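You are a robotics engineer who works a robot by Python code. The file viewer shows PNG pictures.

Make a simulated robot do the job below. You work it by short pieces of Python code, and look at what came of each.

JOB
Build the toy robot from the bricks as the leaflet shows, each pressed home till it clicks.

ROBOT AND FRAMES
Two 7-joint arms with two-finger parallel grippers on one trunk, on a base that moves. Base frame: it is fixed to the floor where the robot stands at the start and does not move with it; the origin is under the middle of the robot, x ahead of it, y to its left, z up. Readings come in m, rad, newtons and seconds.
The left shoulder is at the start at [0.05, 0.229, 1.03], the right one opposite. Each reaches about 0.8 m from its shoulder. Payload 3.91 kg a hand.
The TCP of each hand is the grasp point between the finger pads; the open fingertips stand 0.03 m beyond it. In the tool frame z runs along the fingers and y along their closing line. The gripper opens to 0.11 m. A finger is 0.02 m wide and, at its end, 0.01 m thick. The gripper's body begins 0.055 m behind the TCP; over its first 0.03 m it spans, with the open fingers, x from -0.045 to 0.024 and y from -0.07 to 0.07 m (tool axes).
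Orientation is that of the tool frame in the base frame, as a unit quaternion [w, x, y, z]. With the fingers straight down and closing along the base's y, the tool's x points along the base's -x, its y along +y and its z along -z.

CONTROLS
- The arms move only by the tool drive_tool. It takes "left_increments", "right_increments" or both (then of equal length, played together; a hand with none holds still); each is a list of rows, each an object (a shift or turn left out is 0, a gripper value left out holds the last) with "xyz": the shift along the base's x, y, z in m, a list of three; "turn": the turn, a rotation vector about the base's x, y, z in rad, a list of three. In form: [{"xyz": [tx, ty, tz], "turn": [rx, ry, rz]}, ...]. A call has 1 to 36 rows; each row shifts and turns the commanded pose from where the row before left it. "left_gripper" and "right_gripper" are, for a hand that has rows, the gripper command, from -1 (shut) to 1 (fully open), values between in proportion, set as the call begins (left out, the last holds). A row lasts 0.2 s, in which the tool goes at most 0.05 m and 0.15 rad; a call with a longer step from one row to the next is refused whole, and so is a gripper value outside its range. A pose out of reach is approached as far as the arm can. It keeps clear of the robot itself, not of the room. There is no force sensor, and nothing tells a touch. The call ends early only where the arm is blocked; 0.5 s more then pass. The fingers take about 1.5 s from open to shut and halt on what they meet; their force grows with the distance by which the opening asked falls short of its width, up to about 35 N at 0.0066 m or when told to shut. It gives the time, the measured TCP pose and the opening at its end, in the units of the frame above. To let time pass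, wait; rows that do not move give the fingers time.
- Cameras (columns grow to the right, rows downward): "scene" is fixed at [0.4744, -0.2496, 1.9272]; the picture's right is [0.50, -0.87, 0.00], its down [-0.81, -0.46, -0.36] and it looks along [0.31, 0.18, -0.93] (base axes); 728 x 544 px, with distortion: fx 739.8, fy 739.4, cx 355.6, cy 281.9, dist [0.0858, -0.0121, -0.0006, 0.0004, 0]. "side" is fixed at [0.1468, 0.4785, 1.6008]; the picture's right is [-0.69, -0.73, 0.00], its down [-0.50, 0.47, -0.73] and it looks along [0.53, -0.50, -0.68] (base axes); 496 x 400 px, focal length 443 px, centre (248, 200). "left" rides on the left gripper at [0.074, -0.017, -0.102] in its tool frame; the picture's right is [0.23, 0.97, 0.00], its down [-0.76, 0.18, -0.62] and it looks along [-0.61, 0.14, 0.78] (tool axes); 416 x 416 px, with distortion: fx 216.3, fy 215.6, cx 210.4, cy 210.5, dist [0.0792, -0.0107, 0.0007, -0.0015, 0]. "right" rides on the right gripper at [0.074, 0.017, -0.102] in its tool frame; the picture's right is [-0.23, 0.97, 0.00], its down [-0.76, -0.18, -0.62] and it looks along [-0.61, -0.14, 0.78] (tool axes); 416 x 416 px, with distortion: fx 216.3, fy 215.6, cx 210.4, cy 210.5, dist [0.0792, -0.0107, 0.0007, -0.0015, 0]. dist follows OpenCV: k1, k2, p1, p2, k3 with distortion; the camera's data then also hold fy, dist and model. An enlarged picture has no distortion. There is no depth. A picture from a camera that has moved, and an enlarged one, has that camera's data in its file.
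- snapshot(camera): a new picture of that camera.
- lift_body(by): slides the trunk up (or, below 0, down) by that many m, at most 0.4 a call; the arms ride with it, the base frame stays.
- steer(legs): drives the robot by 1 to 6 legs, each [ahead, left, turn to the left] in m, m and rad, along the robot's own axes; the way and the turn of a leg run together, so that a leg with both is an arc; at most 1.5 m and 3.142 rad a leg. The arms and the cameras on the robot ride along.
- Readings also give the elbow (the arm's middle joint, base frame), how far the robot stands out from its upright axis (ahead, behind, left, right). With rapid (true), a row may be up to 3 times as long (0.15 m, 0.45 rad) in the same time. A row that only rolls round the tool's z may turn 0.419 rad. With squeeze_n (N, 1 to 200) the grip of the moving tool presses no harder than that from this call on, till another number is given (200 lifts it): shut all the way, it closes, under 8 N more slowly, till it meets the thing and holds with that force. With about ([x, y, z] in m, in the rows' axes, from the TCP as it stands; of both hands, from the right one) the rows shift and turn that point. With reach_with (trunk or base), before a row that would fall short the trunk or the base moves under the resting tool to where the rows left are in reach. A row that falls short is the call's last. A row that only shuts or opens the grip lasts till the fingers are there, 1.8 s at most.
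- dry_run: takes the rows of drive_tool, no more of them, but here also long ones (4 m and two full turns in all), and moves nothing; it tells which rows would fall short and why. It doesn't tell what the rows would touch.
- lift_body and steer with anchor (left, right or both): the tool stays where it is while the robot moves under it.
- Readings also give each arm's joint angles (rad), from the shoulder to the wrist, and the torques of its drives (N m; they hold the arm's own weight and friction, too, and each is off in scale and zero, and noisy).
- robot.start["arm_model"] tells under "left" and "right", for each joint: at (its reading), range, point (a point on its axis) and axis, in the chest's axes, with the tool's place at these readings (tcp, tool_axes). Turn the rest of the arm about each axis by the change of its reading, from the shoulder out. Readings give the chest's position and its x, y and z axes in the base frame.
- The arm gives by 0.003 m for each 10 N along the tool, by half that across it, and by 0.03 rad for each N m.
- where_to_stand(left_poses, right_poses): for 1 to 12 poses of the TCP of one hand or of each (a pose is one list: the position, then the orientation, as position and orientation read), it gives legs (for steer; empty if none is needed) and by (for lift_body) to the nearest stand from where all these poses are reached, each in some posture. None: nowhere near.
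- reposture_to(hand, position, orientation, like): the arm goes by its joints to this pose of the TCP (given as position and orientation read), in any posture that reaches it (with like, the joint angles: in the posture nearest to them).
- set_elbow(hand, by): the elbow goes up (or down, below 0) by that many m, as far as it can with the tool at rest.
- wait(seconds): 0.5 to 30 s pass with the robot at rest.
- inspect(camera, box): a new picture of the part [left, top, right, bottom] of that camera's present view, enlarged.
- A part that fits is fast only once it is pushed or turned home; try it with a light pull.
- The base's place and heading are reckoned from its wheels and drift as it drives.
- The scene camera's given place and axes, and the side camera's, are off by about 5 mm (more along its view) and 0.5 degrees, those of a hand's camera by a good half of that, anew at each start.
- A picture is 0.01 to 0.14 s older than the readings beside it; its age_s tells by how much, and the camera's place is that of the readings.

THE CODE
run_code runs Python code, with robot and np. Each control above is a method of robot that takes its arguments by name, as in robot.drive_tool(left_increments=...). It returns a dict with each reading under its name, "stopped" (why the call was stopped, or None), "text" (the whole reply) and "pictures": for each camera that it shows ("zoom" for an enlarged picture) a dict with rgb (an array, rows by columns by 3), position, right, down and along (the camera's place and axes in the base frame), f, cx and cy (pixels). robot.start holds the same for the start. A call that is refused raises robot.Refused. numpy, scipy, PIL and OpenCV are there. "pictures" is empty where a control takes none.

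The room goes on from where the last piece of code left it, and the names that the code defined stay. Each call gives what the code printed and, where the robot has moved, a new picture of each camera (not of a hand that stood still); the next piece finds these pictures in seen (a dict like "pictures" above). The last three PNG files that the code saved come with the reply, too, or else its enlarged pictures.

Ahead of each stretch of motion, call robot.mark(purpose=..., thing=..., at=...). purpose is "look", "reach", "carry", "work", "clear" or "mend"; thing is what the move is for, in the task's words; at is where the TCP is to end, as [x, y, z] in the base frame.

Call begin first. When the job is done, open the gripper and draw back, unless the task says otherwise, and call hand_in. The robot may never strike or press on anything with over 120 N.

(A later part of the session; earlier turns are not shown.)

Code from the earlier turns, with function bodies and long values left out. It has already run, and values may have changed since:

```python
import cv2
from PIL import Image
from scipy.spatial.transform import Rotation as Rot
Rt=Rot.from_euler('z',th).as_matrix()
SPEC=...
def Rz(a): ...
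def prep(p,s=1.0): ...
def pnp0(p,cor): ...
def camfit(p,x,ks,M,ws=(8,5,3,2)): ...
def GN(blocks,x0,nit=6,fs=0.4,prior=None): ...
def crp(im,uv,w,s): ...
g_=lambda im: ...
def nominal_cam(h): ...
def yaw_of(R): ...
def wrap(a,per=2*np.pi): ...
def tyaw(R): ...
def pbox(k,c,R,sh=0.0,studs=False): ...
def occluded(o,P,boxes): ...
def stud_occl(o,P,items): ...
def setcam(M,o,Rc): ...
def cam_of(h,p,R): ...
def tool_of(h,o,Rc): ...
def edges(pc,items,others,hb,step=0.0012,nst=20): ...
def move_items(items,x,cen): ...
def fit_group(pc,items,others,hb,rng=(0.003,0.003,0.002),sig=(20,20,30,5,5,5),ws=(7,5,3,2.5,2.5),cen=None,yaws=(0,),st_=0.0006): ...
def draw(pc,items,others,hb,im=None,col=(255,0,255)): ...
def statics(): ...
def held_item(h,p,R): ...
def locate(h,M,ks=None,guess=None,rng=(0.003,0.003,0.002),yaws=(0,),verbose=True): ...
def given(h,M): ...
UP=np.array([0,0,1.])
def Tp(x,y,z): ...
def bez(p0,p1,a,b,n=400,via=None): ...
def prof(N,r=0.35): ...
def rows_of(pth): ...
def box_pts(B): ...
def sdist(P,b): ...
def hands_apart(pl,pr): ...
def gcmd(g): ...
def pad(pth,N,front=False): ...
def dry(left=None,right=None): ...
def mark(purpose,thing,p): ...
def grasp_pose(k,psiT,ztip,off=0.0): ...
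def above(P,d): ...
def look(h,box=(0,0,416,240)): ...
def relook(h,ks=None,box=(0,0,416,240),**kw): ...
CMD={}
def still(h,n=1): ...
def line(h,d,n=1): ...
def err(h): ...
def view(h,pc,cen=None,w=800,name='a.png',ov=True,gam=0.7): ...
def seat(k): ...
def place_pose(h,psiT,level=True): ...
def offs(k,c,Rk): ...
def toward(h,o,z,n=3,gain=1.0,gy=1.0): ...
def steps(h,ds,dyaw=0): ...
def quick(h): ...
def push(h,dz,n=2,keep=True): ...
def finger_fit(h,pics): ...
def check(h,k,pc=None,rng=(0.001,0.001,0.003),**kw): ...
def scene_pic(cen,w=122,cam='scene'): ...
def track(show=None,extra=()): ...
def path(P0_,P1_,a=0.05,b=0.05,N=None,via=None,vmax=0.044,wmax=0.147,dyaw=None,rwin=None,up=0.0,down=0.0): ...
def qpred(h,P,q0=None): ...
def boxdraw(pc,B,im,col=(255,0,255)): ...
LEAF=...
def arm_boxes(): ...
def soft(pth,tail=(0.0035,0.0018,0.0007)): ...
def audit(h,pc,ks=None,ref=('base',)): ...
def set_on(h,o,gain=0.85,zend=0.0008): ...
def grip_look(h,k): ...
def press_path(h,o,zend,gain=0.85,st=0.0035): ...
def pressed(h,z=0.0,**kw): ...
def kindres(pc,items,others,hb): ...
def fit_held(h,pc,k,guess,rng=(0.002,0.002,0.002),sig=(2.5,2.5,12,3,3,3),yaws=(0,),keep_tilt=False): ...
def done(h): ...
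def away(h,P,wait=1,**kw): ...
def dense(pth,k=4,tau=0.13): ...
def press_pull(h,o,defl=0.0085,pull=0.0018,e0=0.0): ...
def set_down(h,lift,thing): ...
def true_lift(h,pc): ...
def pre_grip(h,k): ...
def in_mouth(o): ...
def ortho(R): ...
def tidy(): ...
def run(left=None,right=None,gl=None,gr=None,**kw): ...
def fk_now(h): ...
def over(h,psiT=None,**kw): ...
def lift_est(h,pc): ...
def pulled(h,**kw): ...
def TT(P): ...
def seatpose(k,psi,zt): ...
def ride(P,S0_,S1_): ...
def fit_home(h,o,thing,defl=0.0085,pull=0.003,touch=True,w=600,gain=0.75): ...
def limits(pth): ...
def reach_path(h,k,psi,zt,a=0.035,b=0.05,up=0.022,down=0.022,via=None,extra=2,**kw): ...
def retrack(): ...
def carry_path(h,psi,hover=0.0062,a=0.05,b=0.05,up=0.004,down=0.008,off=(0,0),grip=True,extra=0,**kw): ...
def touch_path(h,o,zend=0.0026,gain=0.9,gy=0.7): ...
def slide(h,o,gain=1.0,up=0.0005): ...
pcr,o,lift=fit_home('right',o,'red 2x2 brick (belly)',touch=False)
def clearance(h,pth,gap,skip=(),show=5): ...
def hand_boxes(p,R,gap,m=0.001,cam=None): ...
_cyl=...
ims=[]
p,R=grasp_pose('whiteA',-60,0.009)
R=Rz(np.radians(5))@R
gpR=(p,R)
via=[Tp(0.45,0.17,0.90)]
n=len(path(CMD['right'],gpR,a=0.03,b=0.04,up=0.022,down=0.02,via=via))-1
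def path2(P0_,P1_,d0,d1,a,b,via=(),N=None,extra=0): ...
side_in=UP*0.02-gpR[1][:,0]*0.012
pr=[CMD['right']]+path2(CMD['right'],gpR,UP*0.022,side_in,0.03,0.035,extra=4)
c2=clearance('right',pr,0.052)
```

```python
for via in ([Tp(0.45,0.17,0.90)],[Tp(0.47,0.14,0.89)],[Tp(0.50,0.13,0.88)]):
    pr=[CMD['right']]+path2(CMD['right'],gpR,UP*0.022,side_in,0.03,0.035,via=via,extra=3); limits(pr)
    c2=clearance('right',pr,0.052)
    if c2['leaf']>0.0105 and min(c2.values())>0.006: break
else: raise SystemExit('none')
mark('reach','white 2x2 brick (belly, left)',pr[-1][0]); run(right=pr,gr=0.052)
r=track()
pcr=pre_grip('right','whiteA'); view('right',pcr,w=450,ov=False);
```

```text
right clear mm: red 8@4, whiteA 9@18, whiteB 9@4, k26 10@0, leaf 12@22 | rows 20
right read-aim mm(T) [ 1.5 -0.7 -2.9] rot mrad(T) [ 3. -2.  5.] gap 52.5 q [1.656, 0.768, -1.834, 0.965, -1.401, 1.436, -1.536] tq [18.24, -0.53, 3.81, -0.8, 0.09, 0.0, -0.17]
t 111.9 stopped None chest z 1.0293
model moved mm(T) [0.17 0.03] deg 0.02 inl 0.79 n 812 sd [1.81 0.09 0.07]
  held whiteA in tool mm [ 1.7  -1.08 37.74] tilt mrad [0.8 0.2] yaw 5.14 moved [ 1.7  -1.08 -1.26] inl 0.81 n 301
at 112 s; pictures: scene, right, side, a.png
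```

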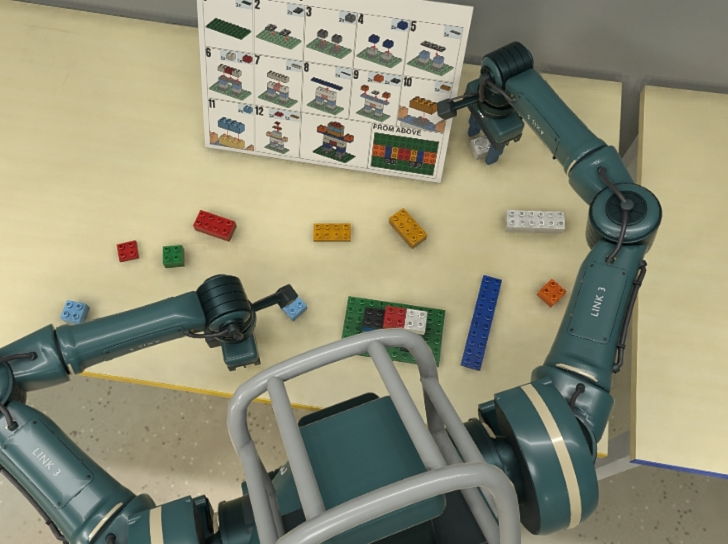

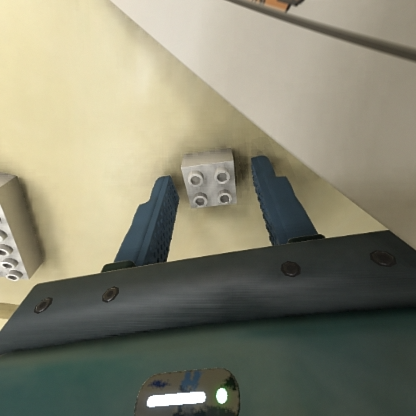

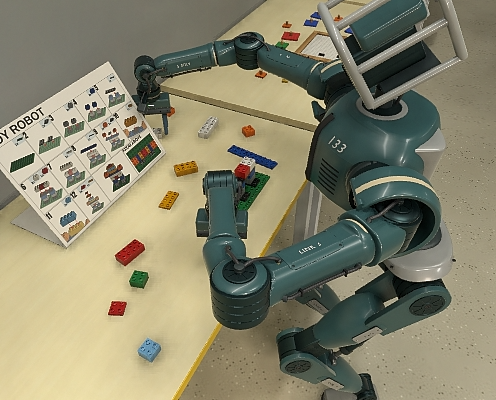

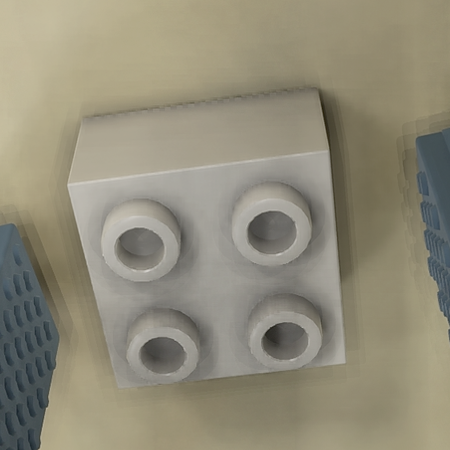

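```python
def carry2(h,psi,d0,d1,a,b,hover=0.0062,off=(0,0),via=(),extra=1,grip=True):
    p,R=place_pose(h,psi); P=(p+UP*hover+Rt@np.r_[off,0],R)
    pth=([CMD[h]]*3 if grip else [])+soft(path2(CMD[h],P,np.array(d0),Rt@np.array(d1),a,b,via=via,extra=extra)); limits(pth); return pth
pr=carry2('right',-90,UP*0.012-CMD['right'][1][:,0]*0.008,(0,0.0035,0.026),0.03,0.05,off=(-0.0012,0.0011),via=[Tp(0.45,0.17,0.90)],extra=3)
c2=clearance('right',pr,0.0305); ha=hands_apart(pad(still('left'),len(pr)-1),pr); assert min(c2.values())>0.001 and c2['leaf']>0.01 and ha>0.03
mark('carry','white 2x2 brick (belly, left)',pr[-1][0]); run(right=pr,gr=0)
def over(h,psiT=None,hr=0.0012,**kw):
    pc=relook(h,ks=BUILT,**kw); err(h); p,R=POSE[h]; k=HELD[h][0]; long_=SPEC[k][1]>=4
    c,Rk=fit_held(h,pc,k,held_item(h,p,R)[0][1:],rng=(hr,hr,0.0012),sig=(8,8,12,3,3,3) if long_ else (2.5,2.5,12,3,3,3),keep_tilt=long_,yaws=(-.006,0,.006) if long_ else (0,))
    return pc,offs(k,c,Rk)
pcr,o=over('right',hr=0.0024); view('right',pcr,w=700);
```

```text
right clear mm: red 2@26, k26 2@26, blueA 9@26, leaf 12@0, greyA 28@26 | rows 24
hands apart mm 56
right read-aim mm(T) [-0.  -0.2 -3.4] rot mrad(T) [ 6. -1.  4.] gap 30.4 q [1.934, 0.663, -1.799, 2.241, -1.351, 1.393, 0.419] tq [12.02, 0.56, 3.85, -0.69, -0.04, -0.04, -0.15]
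t 117.8 stopped None chest z 1.0306
right located: T [0.1453 0.3631 0.8809] yawT -89.68 tilt(T,mrad) [2.4386 3.0084] vs guess mm [ 0.8733 -0.2815 -1.634 ] inl 0.82 res 0.23 n 1754 sd [1.1  0.99 0.71 0.02 0.03 0.09]
  vision-reading mm(T) [ 0.9 -0.   1.8] vision-given [ 2.5 -0.3  1.1] rot [-1.8 -3.6  1.2]
   right actual-cmd mm(T) [ 0.87 -0.28 -1.63] rot mrad(T) [ 3.  -2.4  3. ]
  held whiteA in tool mm [ 1.73  0.05 37.68] tilt mrad [0.  0.3] yaw -0.49 moved [ 0.04  0.05 -0.05] inl 0.68 n 259
  >> whiteA off seat mm [-0.19  0.97  4.63] yaw 0.66 tilt mrad [-2.2 -3. ]
at 118 s; pictures: scene, right, side, a.png
```

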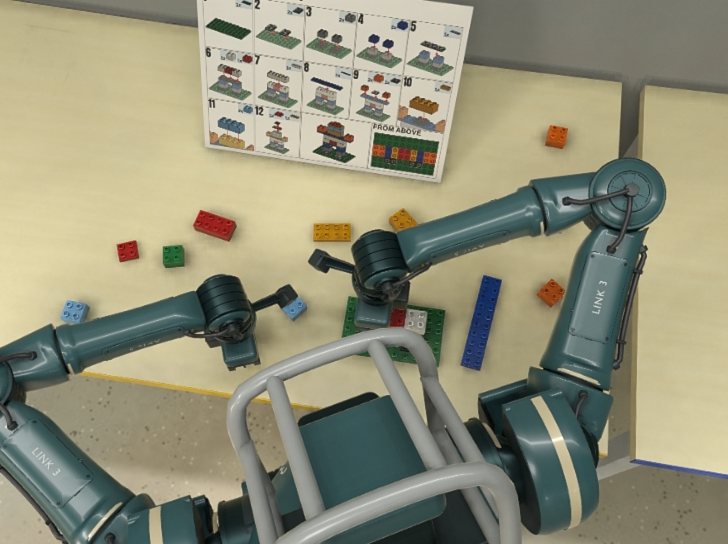

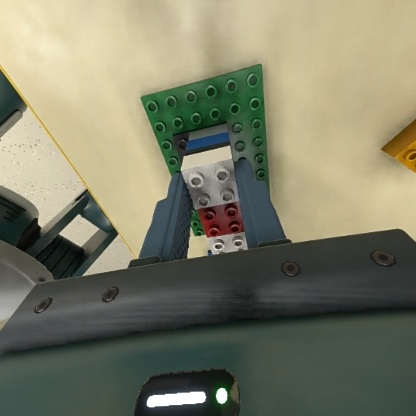

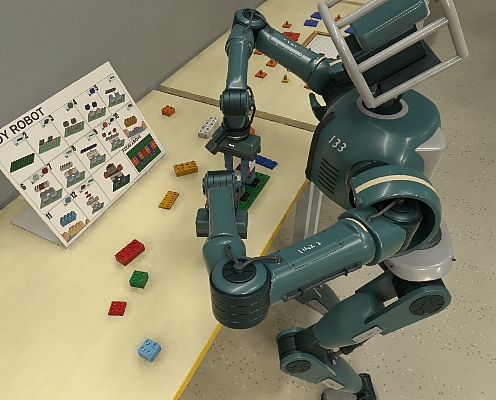

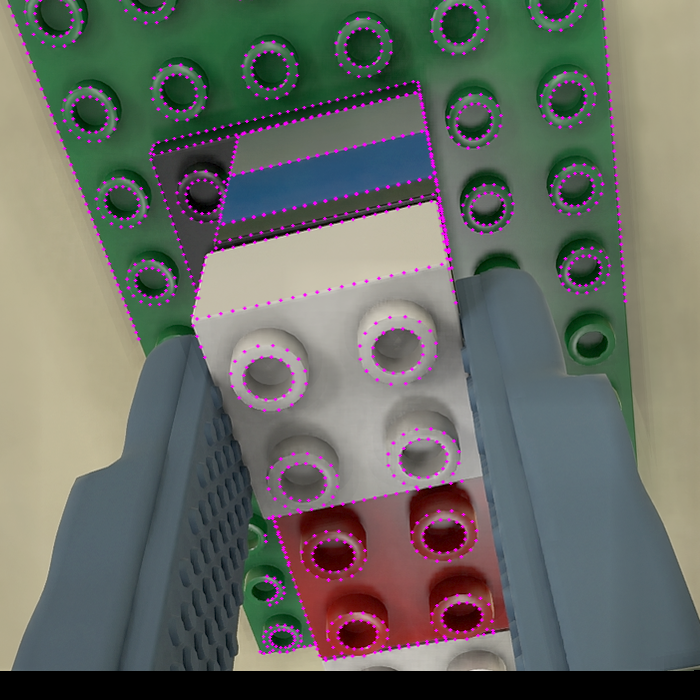

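```python
def touch_path(h,o,zend=0.003,gain=0.9,gy=0.8):
    d,dy=o; dz=d[2]-zend; f=0.0 if d[2]<0.0055 else 0.2
    return steps(h,[(-d[0]*gain,-d[1]*gain,-dz*f),(0,0,-dz*(1-f)*0.4),(0,0,-dz*(1-f)*0.6)],dyaw=-dy*gy)
def in_mouth(o): return np.abs(o[0][:2]@Rt[:2,:2]).max()<0.00036 and abs(o[1])<0.008 and o[0][2]<0.0041
mark('work','white 2x2 brick (belly, left)',CMD['right'][0]-UP*0.005)
run(right=touch_path('right',o,zend=0.0025,gain=1.0)); pcr,o=pressed('right',0.0037); view('right',pcr)
if in_mouth(o): pcr,o,lift=fit_home('right',o,'white 2x2 brick (belly, left)',touch=False)
```

```text
right read-aim mm(T) [ 0.1  1.3 -1.5] rot mrad(T) [ 3. -1.  6.] gap 30.4 q [1.932, 0.663, -1.801, 2.241, -1.353, 1.391, 0.428] tq [11.8, -0.49, 4.02, -1.1, -0.03, -0.15, -0.11]
t 118.7 stopped None chest z 1.0307
right located: T [0.1455 0.3623 0.8797] yawT -90.28 tilt(T,mrad) [2.9432 2.718 ] vs guess mm [ 0.8952 -0.1926 -0.2629] inl 0.82 res 0.23 n 1750 sd [1.07 0.94 0.68 0.02 0.03 0.08]
  vision-reading mm(T) [ 0.8 -1.4  0.8] vision-given [ 1.  -0.9  0.6] rot [-0.3 -3.4  1. ]
   right actual-cmd mm(T) [ 0.9  -0.19 -0.69] rot mrad(T) [ 2.7 -2.9  1.6]
  held whiteA in tool mm [ 1.72  0.04 37.7 ] tilt mrad [0.  0.1] yaw -0.57 moved [-0.02 -0.01  0.02] inl 0.70 n 258
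  >> whiteA off seat mm [0.05 0.06 3.42] yaw 0.13 tilt mrad [-2.8 -2.7]
right read-aim mm(T) [-0.1  1.6 -4.3] rot mrad(T) [ 7. -3.  6.] gap 30.4 q [1.922, 0.663, -1.801, 2.243, -1.363, 1.389, 0.429] tq [13.28, 0.69, 4.36, -0.65, 0.07, 0.14, -0.08]
t 120.9 stopped None chest z 1.0305
right located: T [0.1454 0.3623 0.8762] yawT -90.24 tilt(T,mrad) [5.1024 3.7557] vs guess mm [ 0.8154 -0.2001 -0.2865] inl 0.84 res 0.24 n 1725 sd [1.02 0.92 0.68 0.02 0.03 0.08]
  vision-reading mm(T) [ 0.9 -1.8  1.2] vision-given [ 0.8 -1.5 -0.7] rot [-3.6 -2.3  1.6]
   right actual-cmd mm(T) [ 0.82 -0.2  -3.08] rot mrad(T) [ 3.7 -5.1  2.4]
  held whiteA in tool mm [ 1.67  0.03 37.74] tilt mrad [0.3 0. ] yaw -0.57 moved [-0.04 -0.01  0.04] inl 0.74 n 259
  >> whiteA off seat mm [ 0.04  0.05 -0.12] yaw 0.18 tilt mrad [-5.1 -3.5]
  commanded lift 3.1
  lifted by reading/camera/joints mm -0.0 0.9 0.8
at 121 s; pictures: scene, right, side, a.png
```

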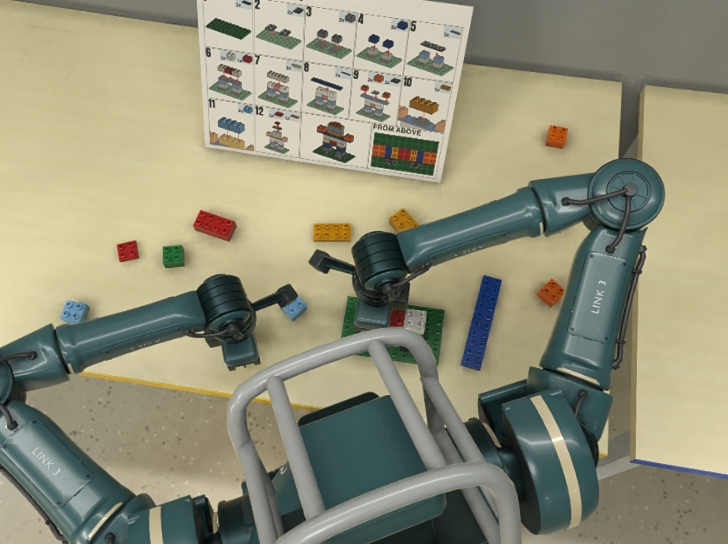

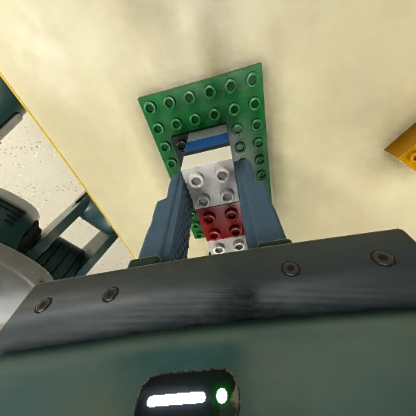

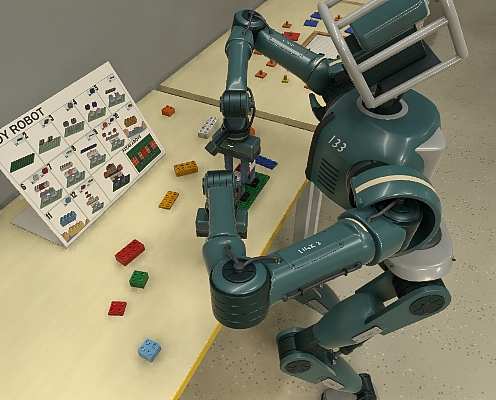

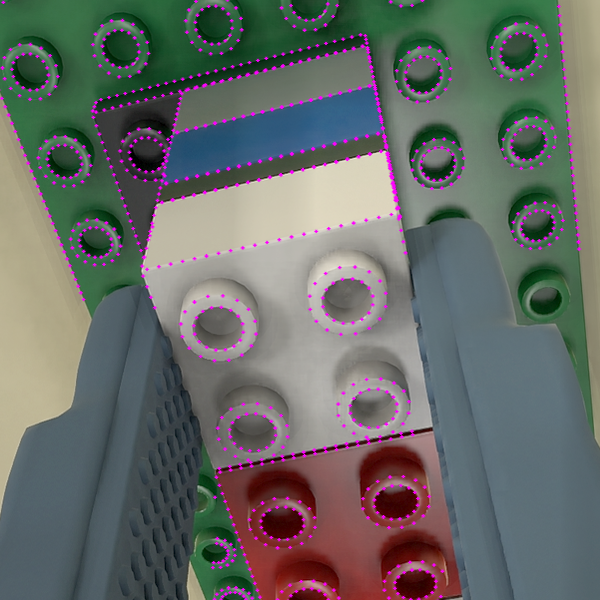

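```python
run(right=line('right',UP*0.0015,1)); pcr,o,lift=pulled('right'); tl=true_lift('right',pcr); view('right',pcr,w=450);
```

```text
right read-aim mm(T) [ 0.2  0.7 -3.5] rot mrad(T) [ 7. -3.  6.] gap 30.4 q [1.925, 0.665, -1.798, 2.243, -1.358, 1.393, 0.429] tq [13.42, 0.67, 4.13, -1.23, 0.04, 0.11, -0.15]
t 121.4 stopped None chest z 1.0306
right located: T [0.1454 0.3623 0.8762] yawT -90.23 tilt(T,mrad) [5.1677 3.699 ] vs guess mm [ 0.8133 -0.1945 -0.3247] inl 0.83 res 0.25 n 1725 sd [1.02 0.92 0.7  0.02 0.03 0.08]
  vision-reading mm(T) [ 0.6 -0.9 -1.1] vision-given [ 0.8 -0.7 -2.1] rot [-3.  -3.8  1.4]
   right actual-cmd mm(T) [ 0.81 -0.19 -4.58] rot mrad(T) [ 3.7 -5.2  2.6]
  held whiteA in tool mm [ 1.67  0.03 37.73] tilt mrad [0.2 0.1] yaw -0.58 moved [ 0.    0.   -0.01] inl 0.70 n 259
  >> whiteA off seat mm [ 0.04  0.05 -0.11] yaw 0.20 tilt mrad [-5.1 -3.5]
  commanded lift 4.6
  lifted by reading/camera/joints mm 2.3 2.3 2.5
  model against the table: lifted 2.58 mm shift [-0.13  0.76] rot [-0.1  1.2  1.1] inl 0.79 n 120 sd 1.46
at 121 s; pictures: scene, side, a.png
```

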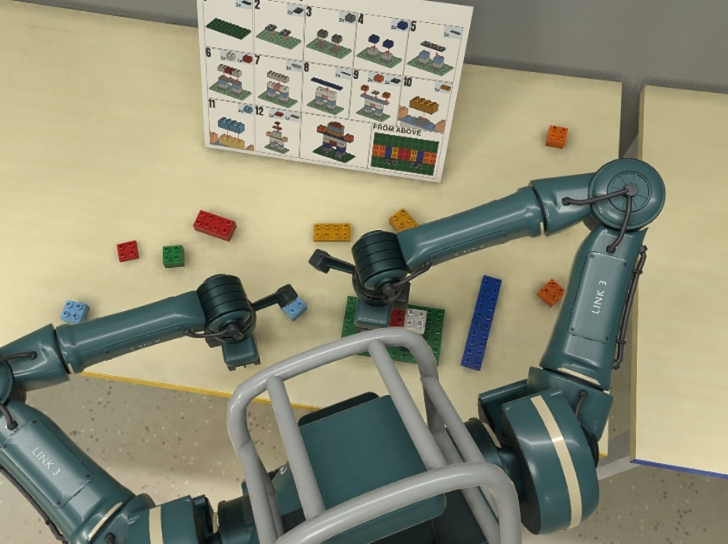

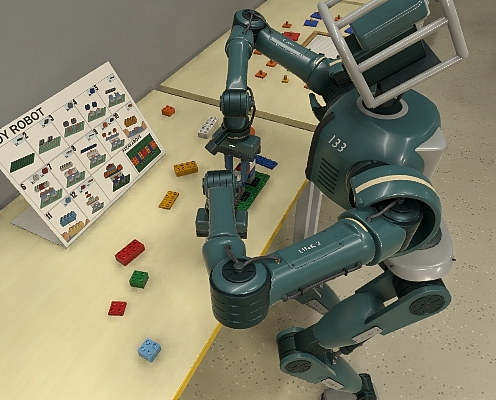

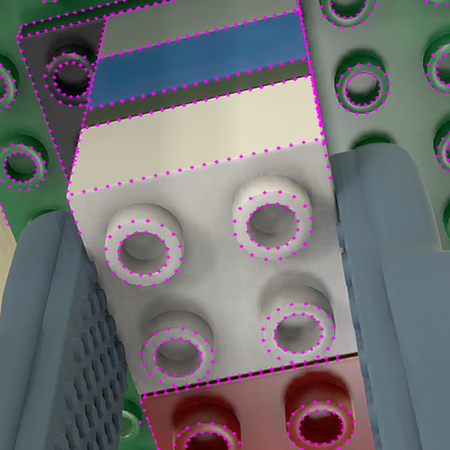

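```python
set_down('right',0.0035,'white 2x2 brick (belly, left)'); done('right'); r=track()
pr=reach_path('right','w26',-84,0.009,a=0.03,b=0.06)
c2=clearance('right',pr,0.05); assert min(c2.values())>0.006
mark('reach','white 2x6 brick (chest)',pr[-1][0]); run(right=pr,gr=0.05)
r=track()
def pre_grip(h,k):
    long_=SPEC[k][1]>=4
    M=look(h,(115,15,310,235) if long_ else (115,100,310,235)); POSE[h]=CMD[h]; prep(M,1.0); prep(M,2.5); pc=setcam(M,*cam_of(h,*POSE[h]))
    fit_held(h,pc,k,STATE[k],rng=(0.0028,0.0028,0.002),sig=(6,6,12,3,3,3) if long_ else (4,4,12,3,3,3),keep_tilt=long_,yaws=(-.008,0,.008) if long_ else (0,)); _,ct,Rk=HELD[h]
    view(h,pc,w=1200 if long_ else 450)
    a=wrap(np.arctan2(Rk[1,0],Rk[0,0]),np.pi/2); Rn=Rot.from_euler('z',-a).as_matrix()@Rk
    HELD[h]=(k,np.array([ct[0],0,ct[2]]),Rn); return pc
pcr=pre_grip('right','w26')
```

```text
right read-aim mm(T) [-0.5  0.9 -2.5] rot mrad(T) [ 7. -3.  3.] gap 30.4 q [1.92, 0.665, -1.803, 2.244, -1.368, 1.389, 0.431] tq [11.55, -0.65, 3.82, -0.9, 0.04, -0.09, -0.14]
t 122.0 stopped None chest z 1.0307
model moved mm(T) [0.05 0.19] deg 0.06 inl 0.83 n 139 sd [3.42 0.2  0.14]
right clear mm: whiteA 8@0, w26 8@15, red 9@0, k26 9@0, blueA 14@0 | rows 18
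right read-aim mm(T) [-0.1  1.9 -4.6] rot mrad(T) [2. 1. 1.] gap 50.2 q [1.78, 1.34, -1.902, 1.756, -1.545, 1.435, -0.808] tq [10.26, -1.74, 4.76, 0.64, 0.01, 0.01, -0.19]
t 126.3 stopped None chest z 1.0334
model moved mm(T) [0.06 0.31] deg 0.07 inl 0.79 n 856 sd [1.79 0.08 0.06]
  held w26 in tool mm [-0.27 -0.71 36.51] tilt mrad [ 3.6 -1. ] yaw 0.03 moved [-0.27 -0.71 -2.49] inl 0.70 n 622
at 126 s; pictures: scene, right, side, a.png
```

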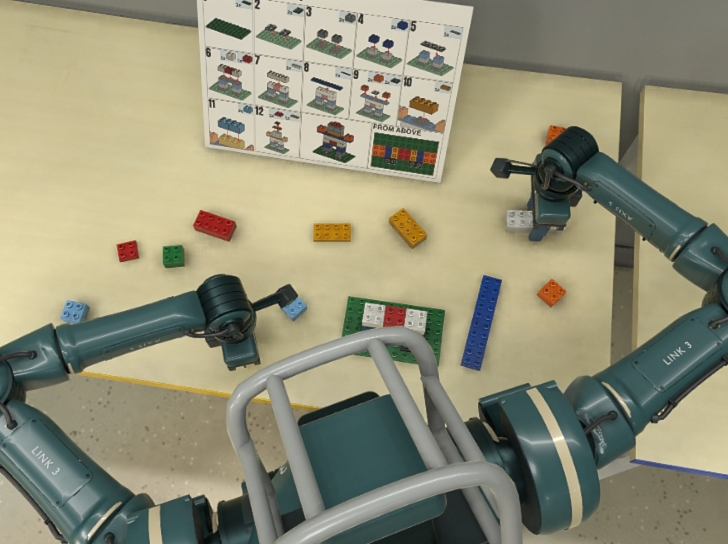

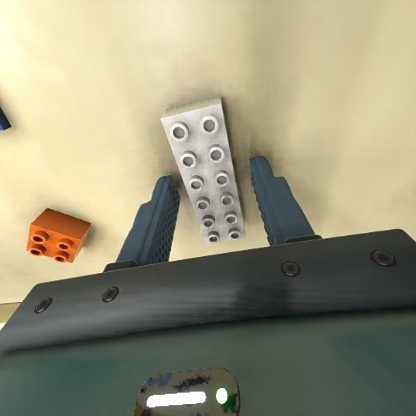

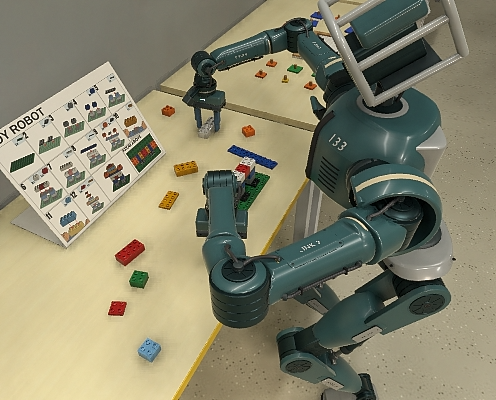

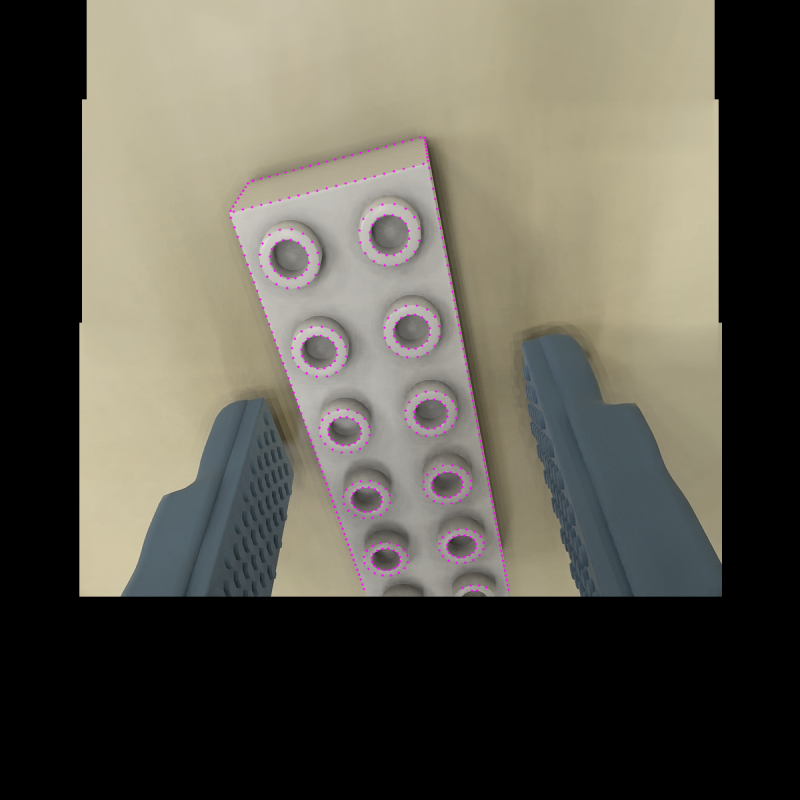

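```python
def rebase(h,dT): CMD[h]=(CMD[h][0]+Rt@np.array(dT),CMD[h][1]); POSE[h]=CMD[h]
rebase('right',(0.0008,-0.0002,-0.0022))
pr=carry_path('right',-90,hover=0.007,a=0.08,b=0.045,up=0.006,down=0.008,extra=1)
c2=clearance('right',pr,0.0305); assert min(c2.values())>0.002
mark('carry','white 2x6 brick (chest)',pr[-1][0]); run(right=pr,gr=0)
pcr,o=over('right'); view('right',pcr,w=1200); audit('right',pcr)
```

```text
right clear mm: whiteA 3@21, red 3@21, whiteB 3@21, k26 22@21, blueA 29@21 | rows 19
right read-aim mm(T) [-1.2  1.   0.4] rot mrad(T) [9. 1. 7.] gap 30.6 q [1.981, 0.78, -1.766, 2.311, -1.293, 1.445, 0.372] tq [10.94, -0.18, 3.74, -0.89, -0.03, 0.01, -0.13]
t 130.8 stopped None chest z 1.0307
right located: T [0.1456 0.3324 0.9019] yawT -89.41 tilt(T,mrad) [4.8714 6.4704] vs guess mm [-0.1473 -0.2272  0.5674] inl 0.78 res 0.31 n 1814 sd [0.86 0.86 0.58 0.02 0.02 0.12]
  vision-reading mm(T) [ 1.1 -1.2  0.2] vision-given [0.6 0.3 0.7] rot [-5.1 -1.2  1. ]
   right actual-cmd mm(T) [-0.15 -0.23  0.57] rot mrad(T) [ 6.5 -4.9  6.4]
  held w26 in tool mm [-0.04  0.1  36.28] tilt mrad [ 2.7 -1.8] yaw 0.02 moved [ 0.23  0.1  -0.23] inl 0.82 n 603
  >> w26 off seat mm [0.13 0.23 7.8 ] yaw 0.34 tilt mrad [-6.7 -3.7]
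   k23A    dxyz mm [0.06 0.01 0.34] rot mrad [5. 3. 0.] inl 0.82 n 141 sdz 0.73
   greyA   dxyz mm [ 0.03 -0.01  0.42] rot mrad [3. 7. 0.] inl 0.93 n 94 sdz 1.16
   blueA   dxyz mm [ 0.07 -0.03  0.44] rot mrad [ 0. 10.  0.] inl 0.94 n 94 sdz 1.06
   k26     dxyz mm [ 0.12 -0.01  0.3 ] rot mrad [ 2.  8. -1.] inl 0.60 n 101 sdz 1.25
   whiteA  dxyz mm [0.08 0.02 0.42] rot mrad [ 7. 13.  0.] inl 0.72 n 95 sdz 0.83
at 131 s; pictures: scene, right, side, a.png
```

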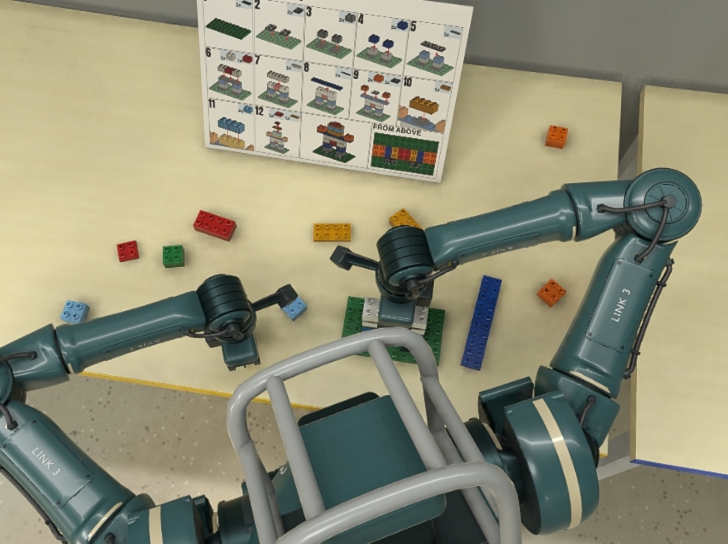

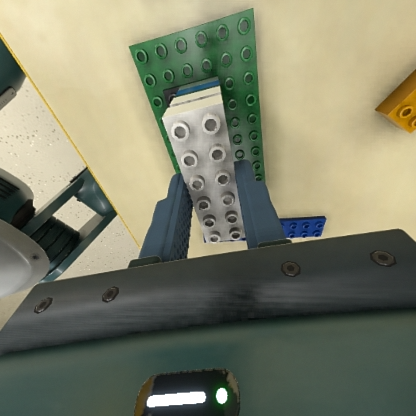

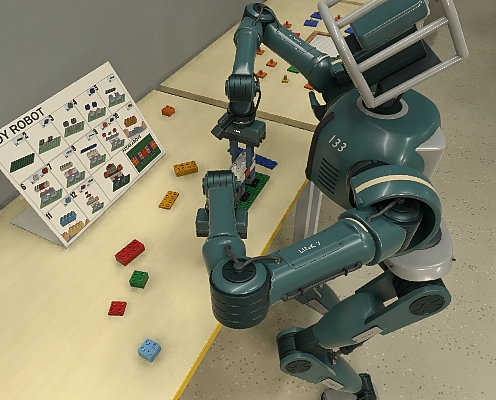

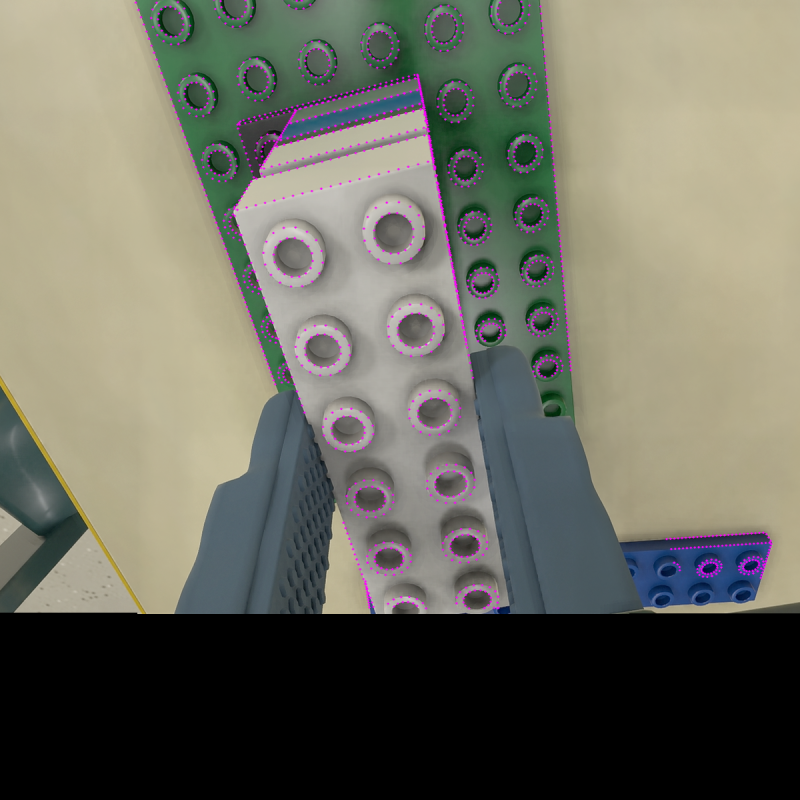

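```python
def touch_path(h,o,zend=0.003,gain=0.9,gy=0.8,gt=0.0):
    d,dy=o; dz=d[2]-zend; f=0.0 if d[2]<0.0055 else 0.2
    pth=steps(h,[(-d[0]*gain,-d[1]*gain,-dz*f),(0,0,-dz*(1-f)*0.5),(0,0,-dz*(1-f)*0.5)],dyaw=-dy*gy)
    if gt:
        k,ct,Rk=HELD[h]; zk=POSE[h][1]@Rk[:,2]; Rr=Rot.from_rotvec(gt*np.cross(zk,UP)).as_matrix()
        pth=[pth[0]]+[(p+R@ct-Rr@R@ct,Rr@R) for p,R in pth[1:]]
    return pth
mark('work','white 2x6 brick (chest)',place_pose('right',-90)[0])
run(right=touch_path('right',o,zend=0.0033,gain=0.7,gy=0.8,gt=0.6)); pcr,o=pressed('right',0.0038); view('right',pcr,w=900); print(in_mouth(o))
```

```text
right read-aim mm(T) [-1.7  0.6 -1.2] rot mrad(T) [ 3. -1.  6.] gap 30.6 q [1.972, 0.775, -1.773, 2.307, -1.3, 1.442, 0.379] tq [10.16, 0.04, 3.55, -0.57, -0.02, -0.06, -0.15]
t 131.8 stopped None chest z 1.0308
right located: T [0.1456 0.3324 0.8978] yawT -89.68 tilt(T,mrad) [0.321 0.727] vs guess mm [-0.2448 -0.144  -0.1022] inl 0.80 res 0.23 n 1836 sd [0.79 0.73 0.55 0.02 0.02 0.11]
  vision-reading mm(T) [ 1.5 -0.8  2.2] vision-given [ 1.1 -0.8  1. ] rot [-3.9 -0.8 -0.5]
   right actual-cmd mm(T) [-0.24 -0.14  0.97] rot mrad(T) [ 3.  -4.3  6.4]
  held w26 in tool mm [-0.08  0.08 36.33] tilt mrad [ 3.7 -2. ] yaw -0.01 moved [-0.04 -0.02  0.05] inl 0.75 n 602
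  >> w26 off seat mm [-0.1  -0.01  3.65] yaw 0.10 tilt mrad [-2.3  2.9]
True
at 132 s; pictures: scene, right, side, a.png
```

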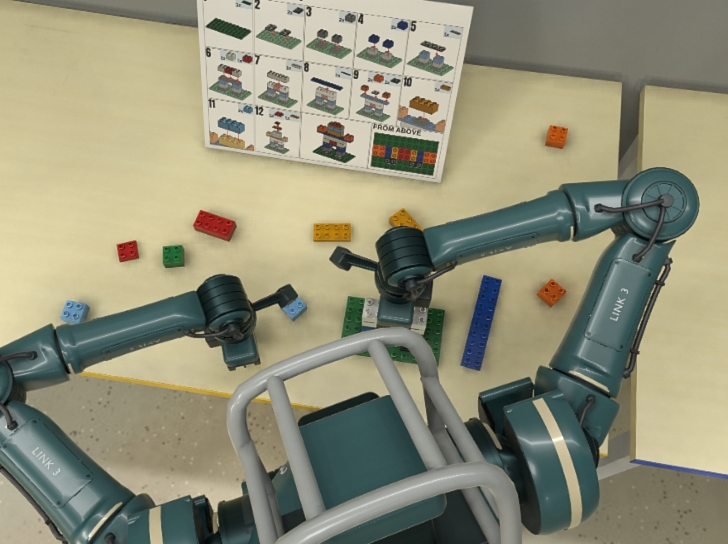

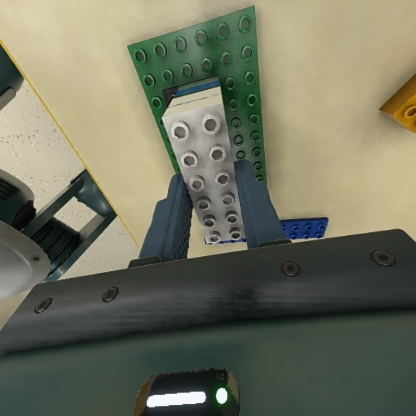

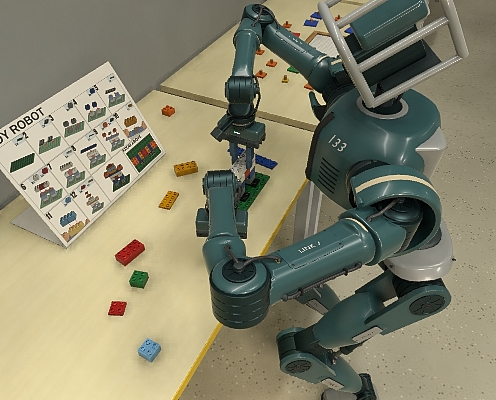

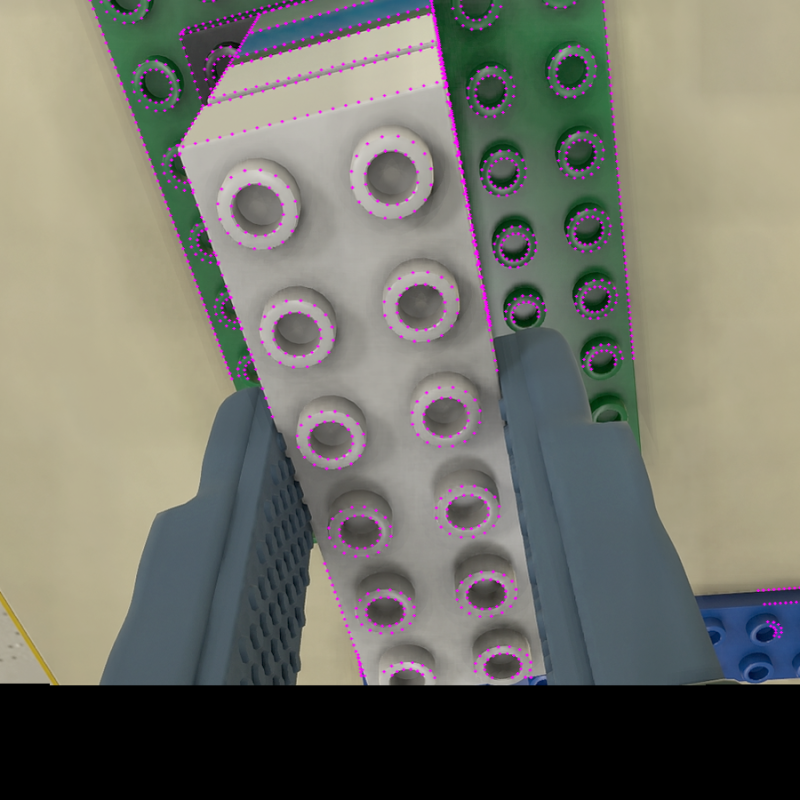

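```python
def press_to(h,o,defl,st=0.004):
    zc=CMD[h][0][2]-(POSE[h][0][2]-o[0][2]); dn=zc+defl; n=int(np.ceil(dn/st))
    run(**{h:steps(h,[(0,0,-dn/n)]*n+[(0,0,0)])})
press_to('right',o,0.016)
def loaded(h,z=0.0012):
    k,ct,Rk=HELD[h]; p,R=CMD[h]; POSE[h]=(np.r_[p[:2],seat(k)[0][2]+z+ct[2]-0.001],R)
    pc=relook(h,ks=BUILT,rng=(0.0024,0.0024,0.005)); err(h); p,R=POSE[h]
    c,Rk=fit_held(h,pc,k,held_item(h,p,R)[0][1:],rng=(0.0008,0.0008,0.004),sig=(12,12,12,3,3,5),keep_tilt=True)
    return pc,offs(k,c,Rk)
pcr,o=loaded('right'); view('right',pcr,w=900);
```

```text
right read-aim mm(T) [-1.4  0.7 15. ] rot mrad(T) [ 6. -9.  2.] gap 30.4 q [1.958, 0.773, -1.777, 2.309, -1.323, 1.438, 0.386] tq [-1.63, -3.88, -2.49, 1.6, -0.55, -1.71, -0.09]
t 133.1 stopped None chest z 1.0316
right located: T [0.1454 0.3323 0.894 ] yawT -89.72 tilt(T,mrad) [7.5694 2.4401] vs guess mm [-0.4206 -0.2005 -0.313 ] inl 0.80 res 0.25 n 1799 sd [0.83 0.75 0.56 0.02 0.02 0.11]
  vision-reading mm(T) [ 0.9 -0.9  0.9] vision-given [ 1.5 -0.5  1.4] rot [-3.2  0.1  0.5]
   right actual-cmd mm(T) [-0.42 -0.2  15.89] rot mrad(T) [  4.7 -11.6   5.8]
  held w26 in tool mm [ 0.01  0.09 36.15] tilt mrad [1.2 0.5] yaw -0.00 moved [ 0.09  0.01 -0.18] inl 0.76 n 601
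  >> w26 off seat mm [-0.    0.08  0.07] yaw 0.06 tilt mrad [-7.  -1.2]
at 133 s; pictures: scene, right, side, a.png
```

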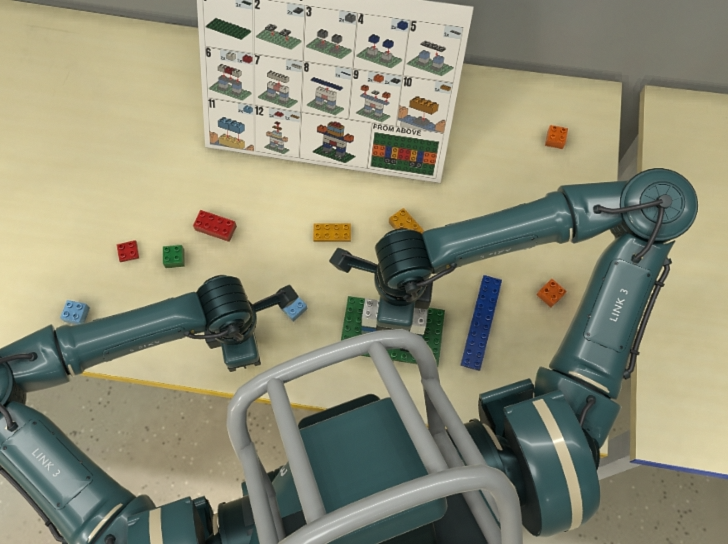

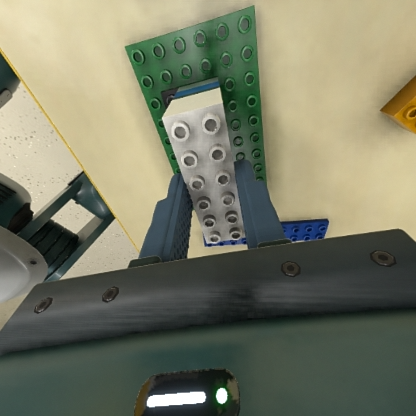

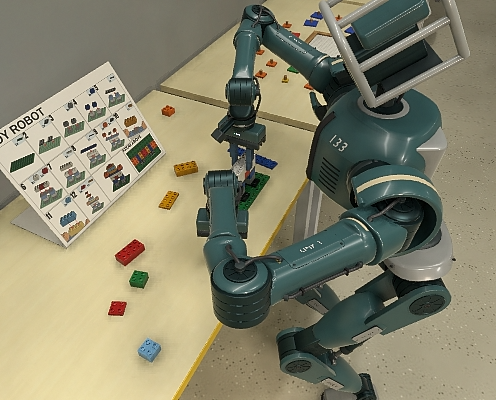

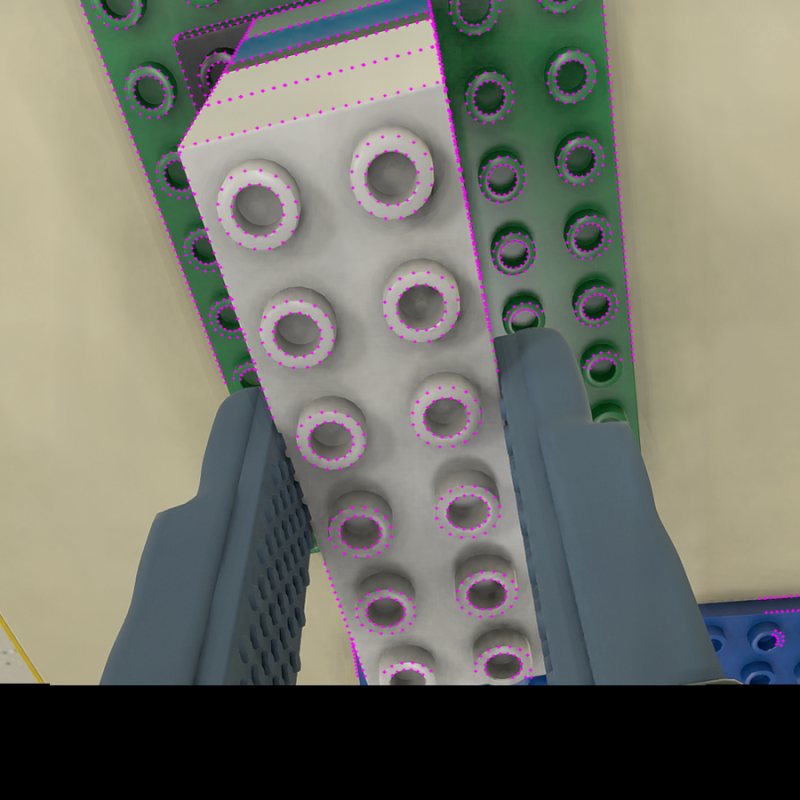

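```python
def pull_up(h,pull=0.0033):
    d=POSE[h][0][2]-CMD[h][0][2]+pull; n=int(np.ceil(d/0.0065)); run(**{h:steps(h,[(0,0,d/n)]*n)}); return pulled(h)
pcr,o,lift=pull_up('right'); view('right',pcr,w=900);
```

```text
right read-aim mm(T) [-2.1  2.1 -0.9] rot mrad(T) [ 1. -2.  6.] gap 30.1 q [1.981, 0.771, -1.785, 2.306, -1.299, 1.433, 0.377] tq [12.54, -0.58, 3.85, -1.13, 0.0, 0.05, -0.13]
t 134.1 stopped None chest z 1.0315
right located: T [0.1454 0.3324 0.8938] yawT -89.70 tilt(T,mrad) [7.2365 2.6602] vs guess mm [-0.3931 -0.1191 -0.3902] inl 0.78 res 0.27 n 1798 sd [0.82 0.76 0.57 0.02 0.02 0.11]
  vision-reading mm(T) [ 1.7 -2.3 -2.6] vision-given [ 0.6 -0.1 -2.4] rot [-12.8   2.4  -1.2]
   right actual-cmd mm(T) [-0.39 -0.12 -3.56] rot mrad(T) [  4.9 -11.2   6.1]
  held w26 in tool mm [-0.11  0.07 35.82] tilt mrad [2.  1.4] yaw 0.01 moved [-0.11 -0.02 -0.33] inl 0.73 n 595
  >> w26 off seat mm [-0.01  0.06  0.14] yaw 0.07 tilt mrad [-5.8 -0.6]
  commanded lift 3.6
  lifted by reading/camera/joints mm 3.8 2.6 3.7
at 134 s; pictures: scene, right, side, a.png
```

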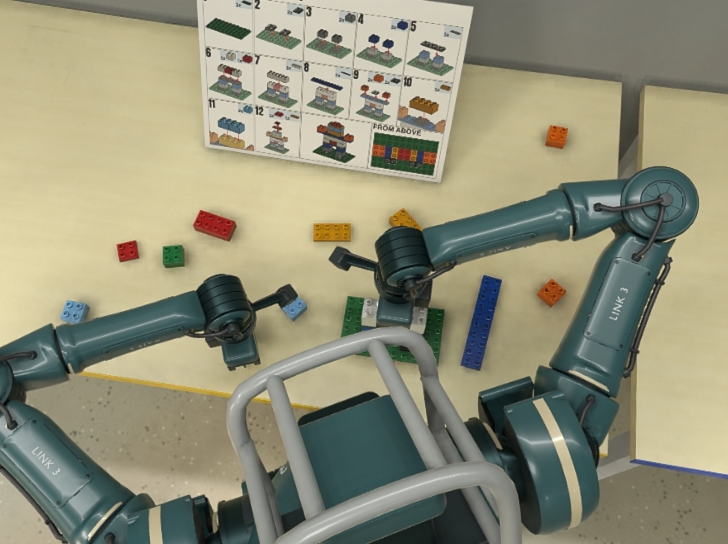

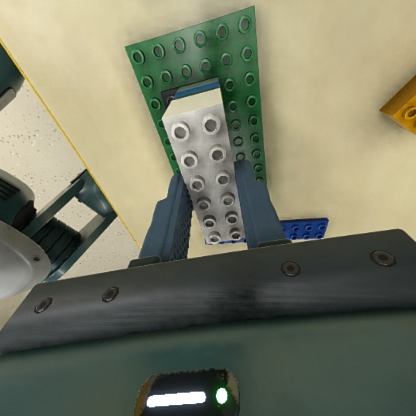

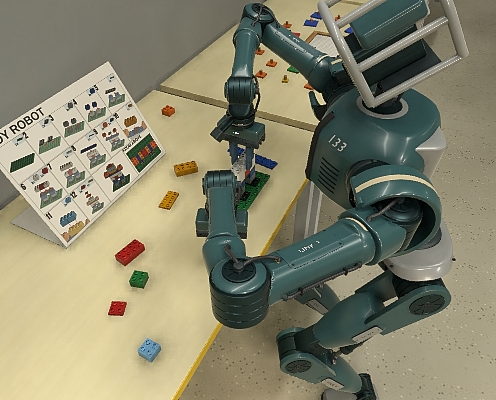

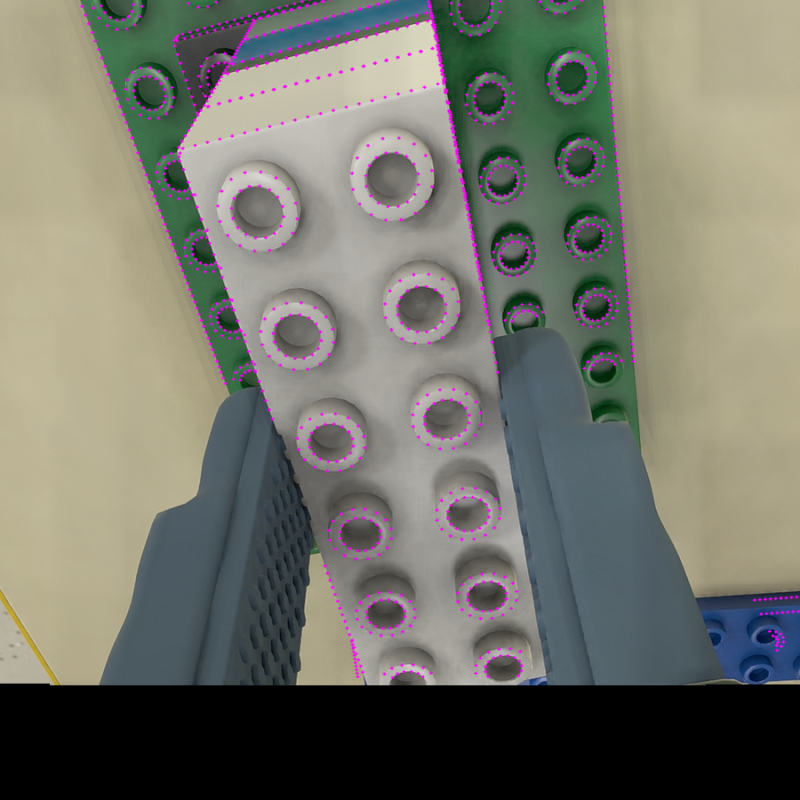

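```python
set_down('right',0.0036,'white 2x6 brick (chest)'); done('right'); r=track()
gpR=grasp_pose('b210',-8,0.0018)
pr=[CMD['right']]+soft(path2(CMD['right'],above(gpR,0.006),UP*0.022,UP*0.016,0.035,0.09,extra=1),(0.003,0.001)); limits(pr)
c2=clearance('right',pr,0.05); qpred('right',gpR); dry(right=pr+[gpR])
```

```text
right read-aim mm(T) [-0.9  2.  -0.3] rot mrad(T) [ 1. -2.  6.] gap 30.1 q [1.972, 0.77, -1.789, 2.309, -1.309, 1.429, 0.38] tq [11.55, -0.89, 4.01, -0.99, -0.04, -0.05, -0.12]
t 134.5 stopped None chest z 1.0318
model moved mm(T) [-0.34  1.08] deg -0.22 inl 0.75 n 403 sd [4.27 0.3  0.1 ]
right clear mm: w26 9@0, red 9@0, b210 9@20, whiteB 11@0, whiteA 12@0 | rows 21
right q [ 1.82  1.4  -1.96  2.47 -1.66  1.45 -1.47] miss 0.0001
every row is in reach
at 135 s; pictures: scene, right, side, 1744_zoom.png
```

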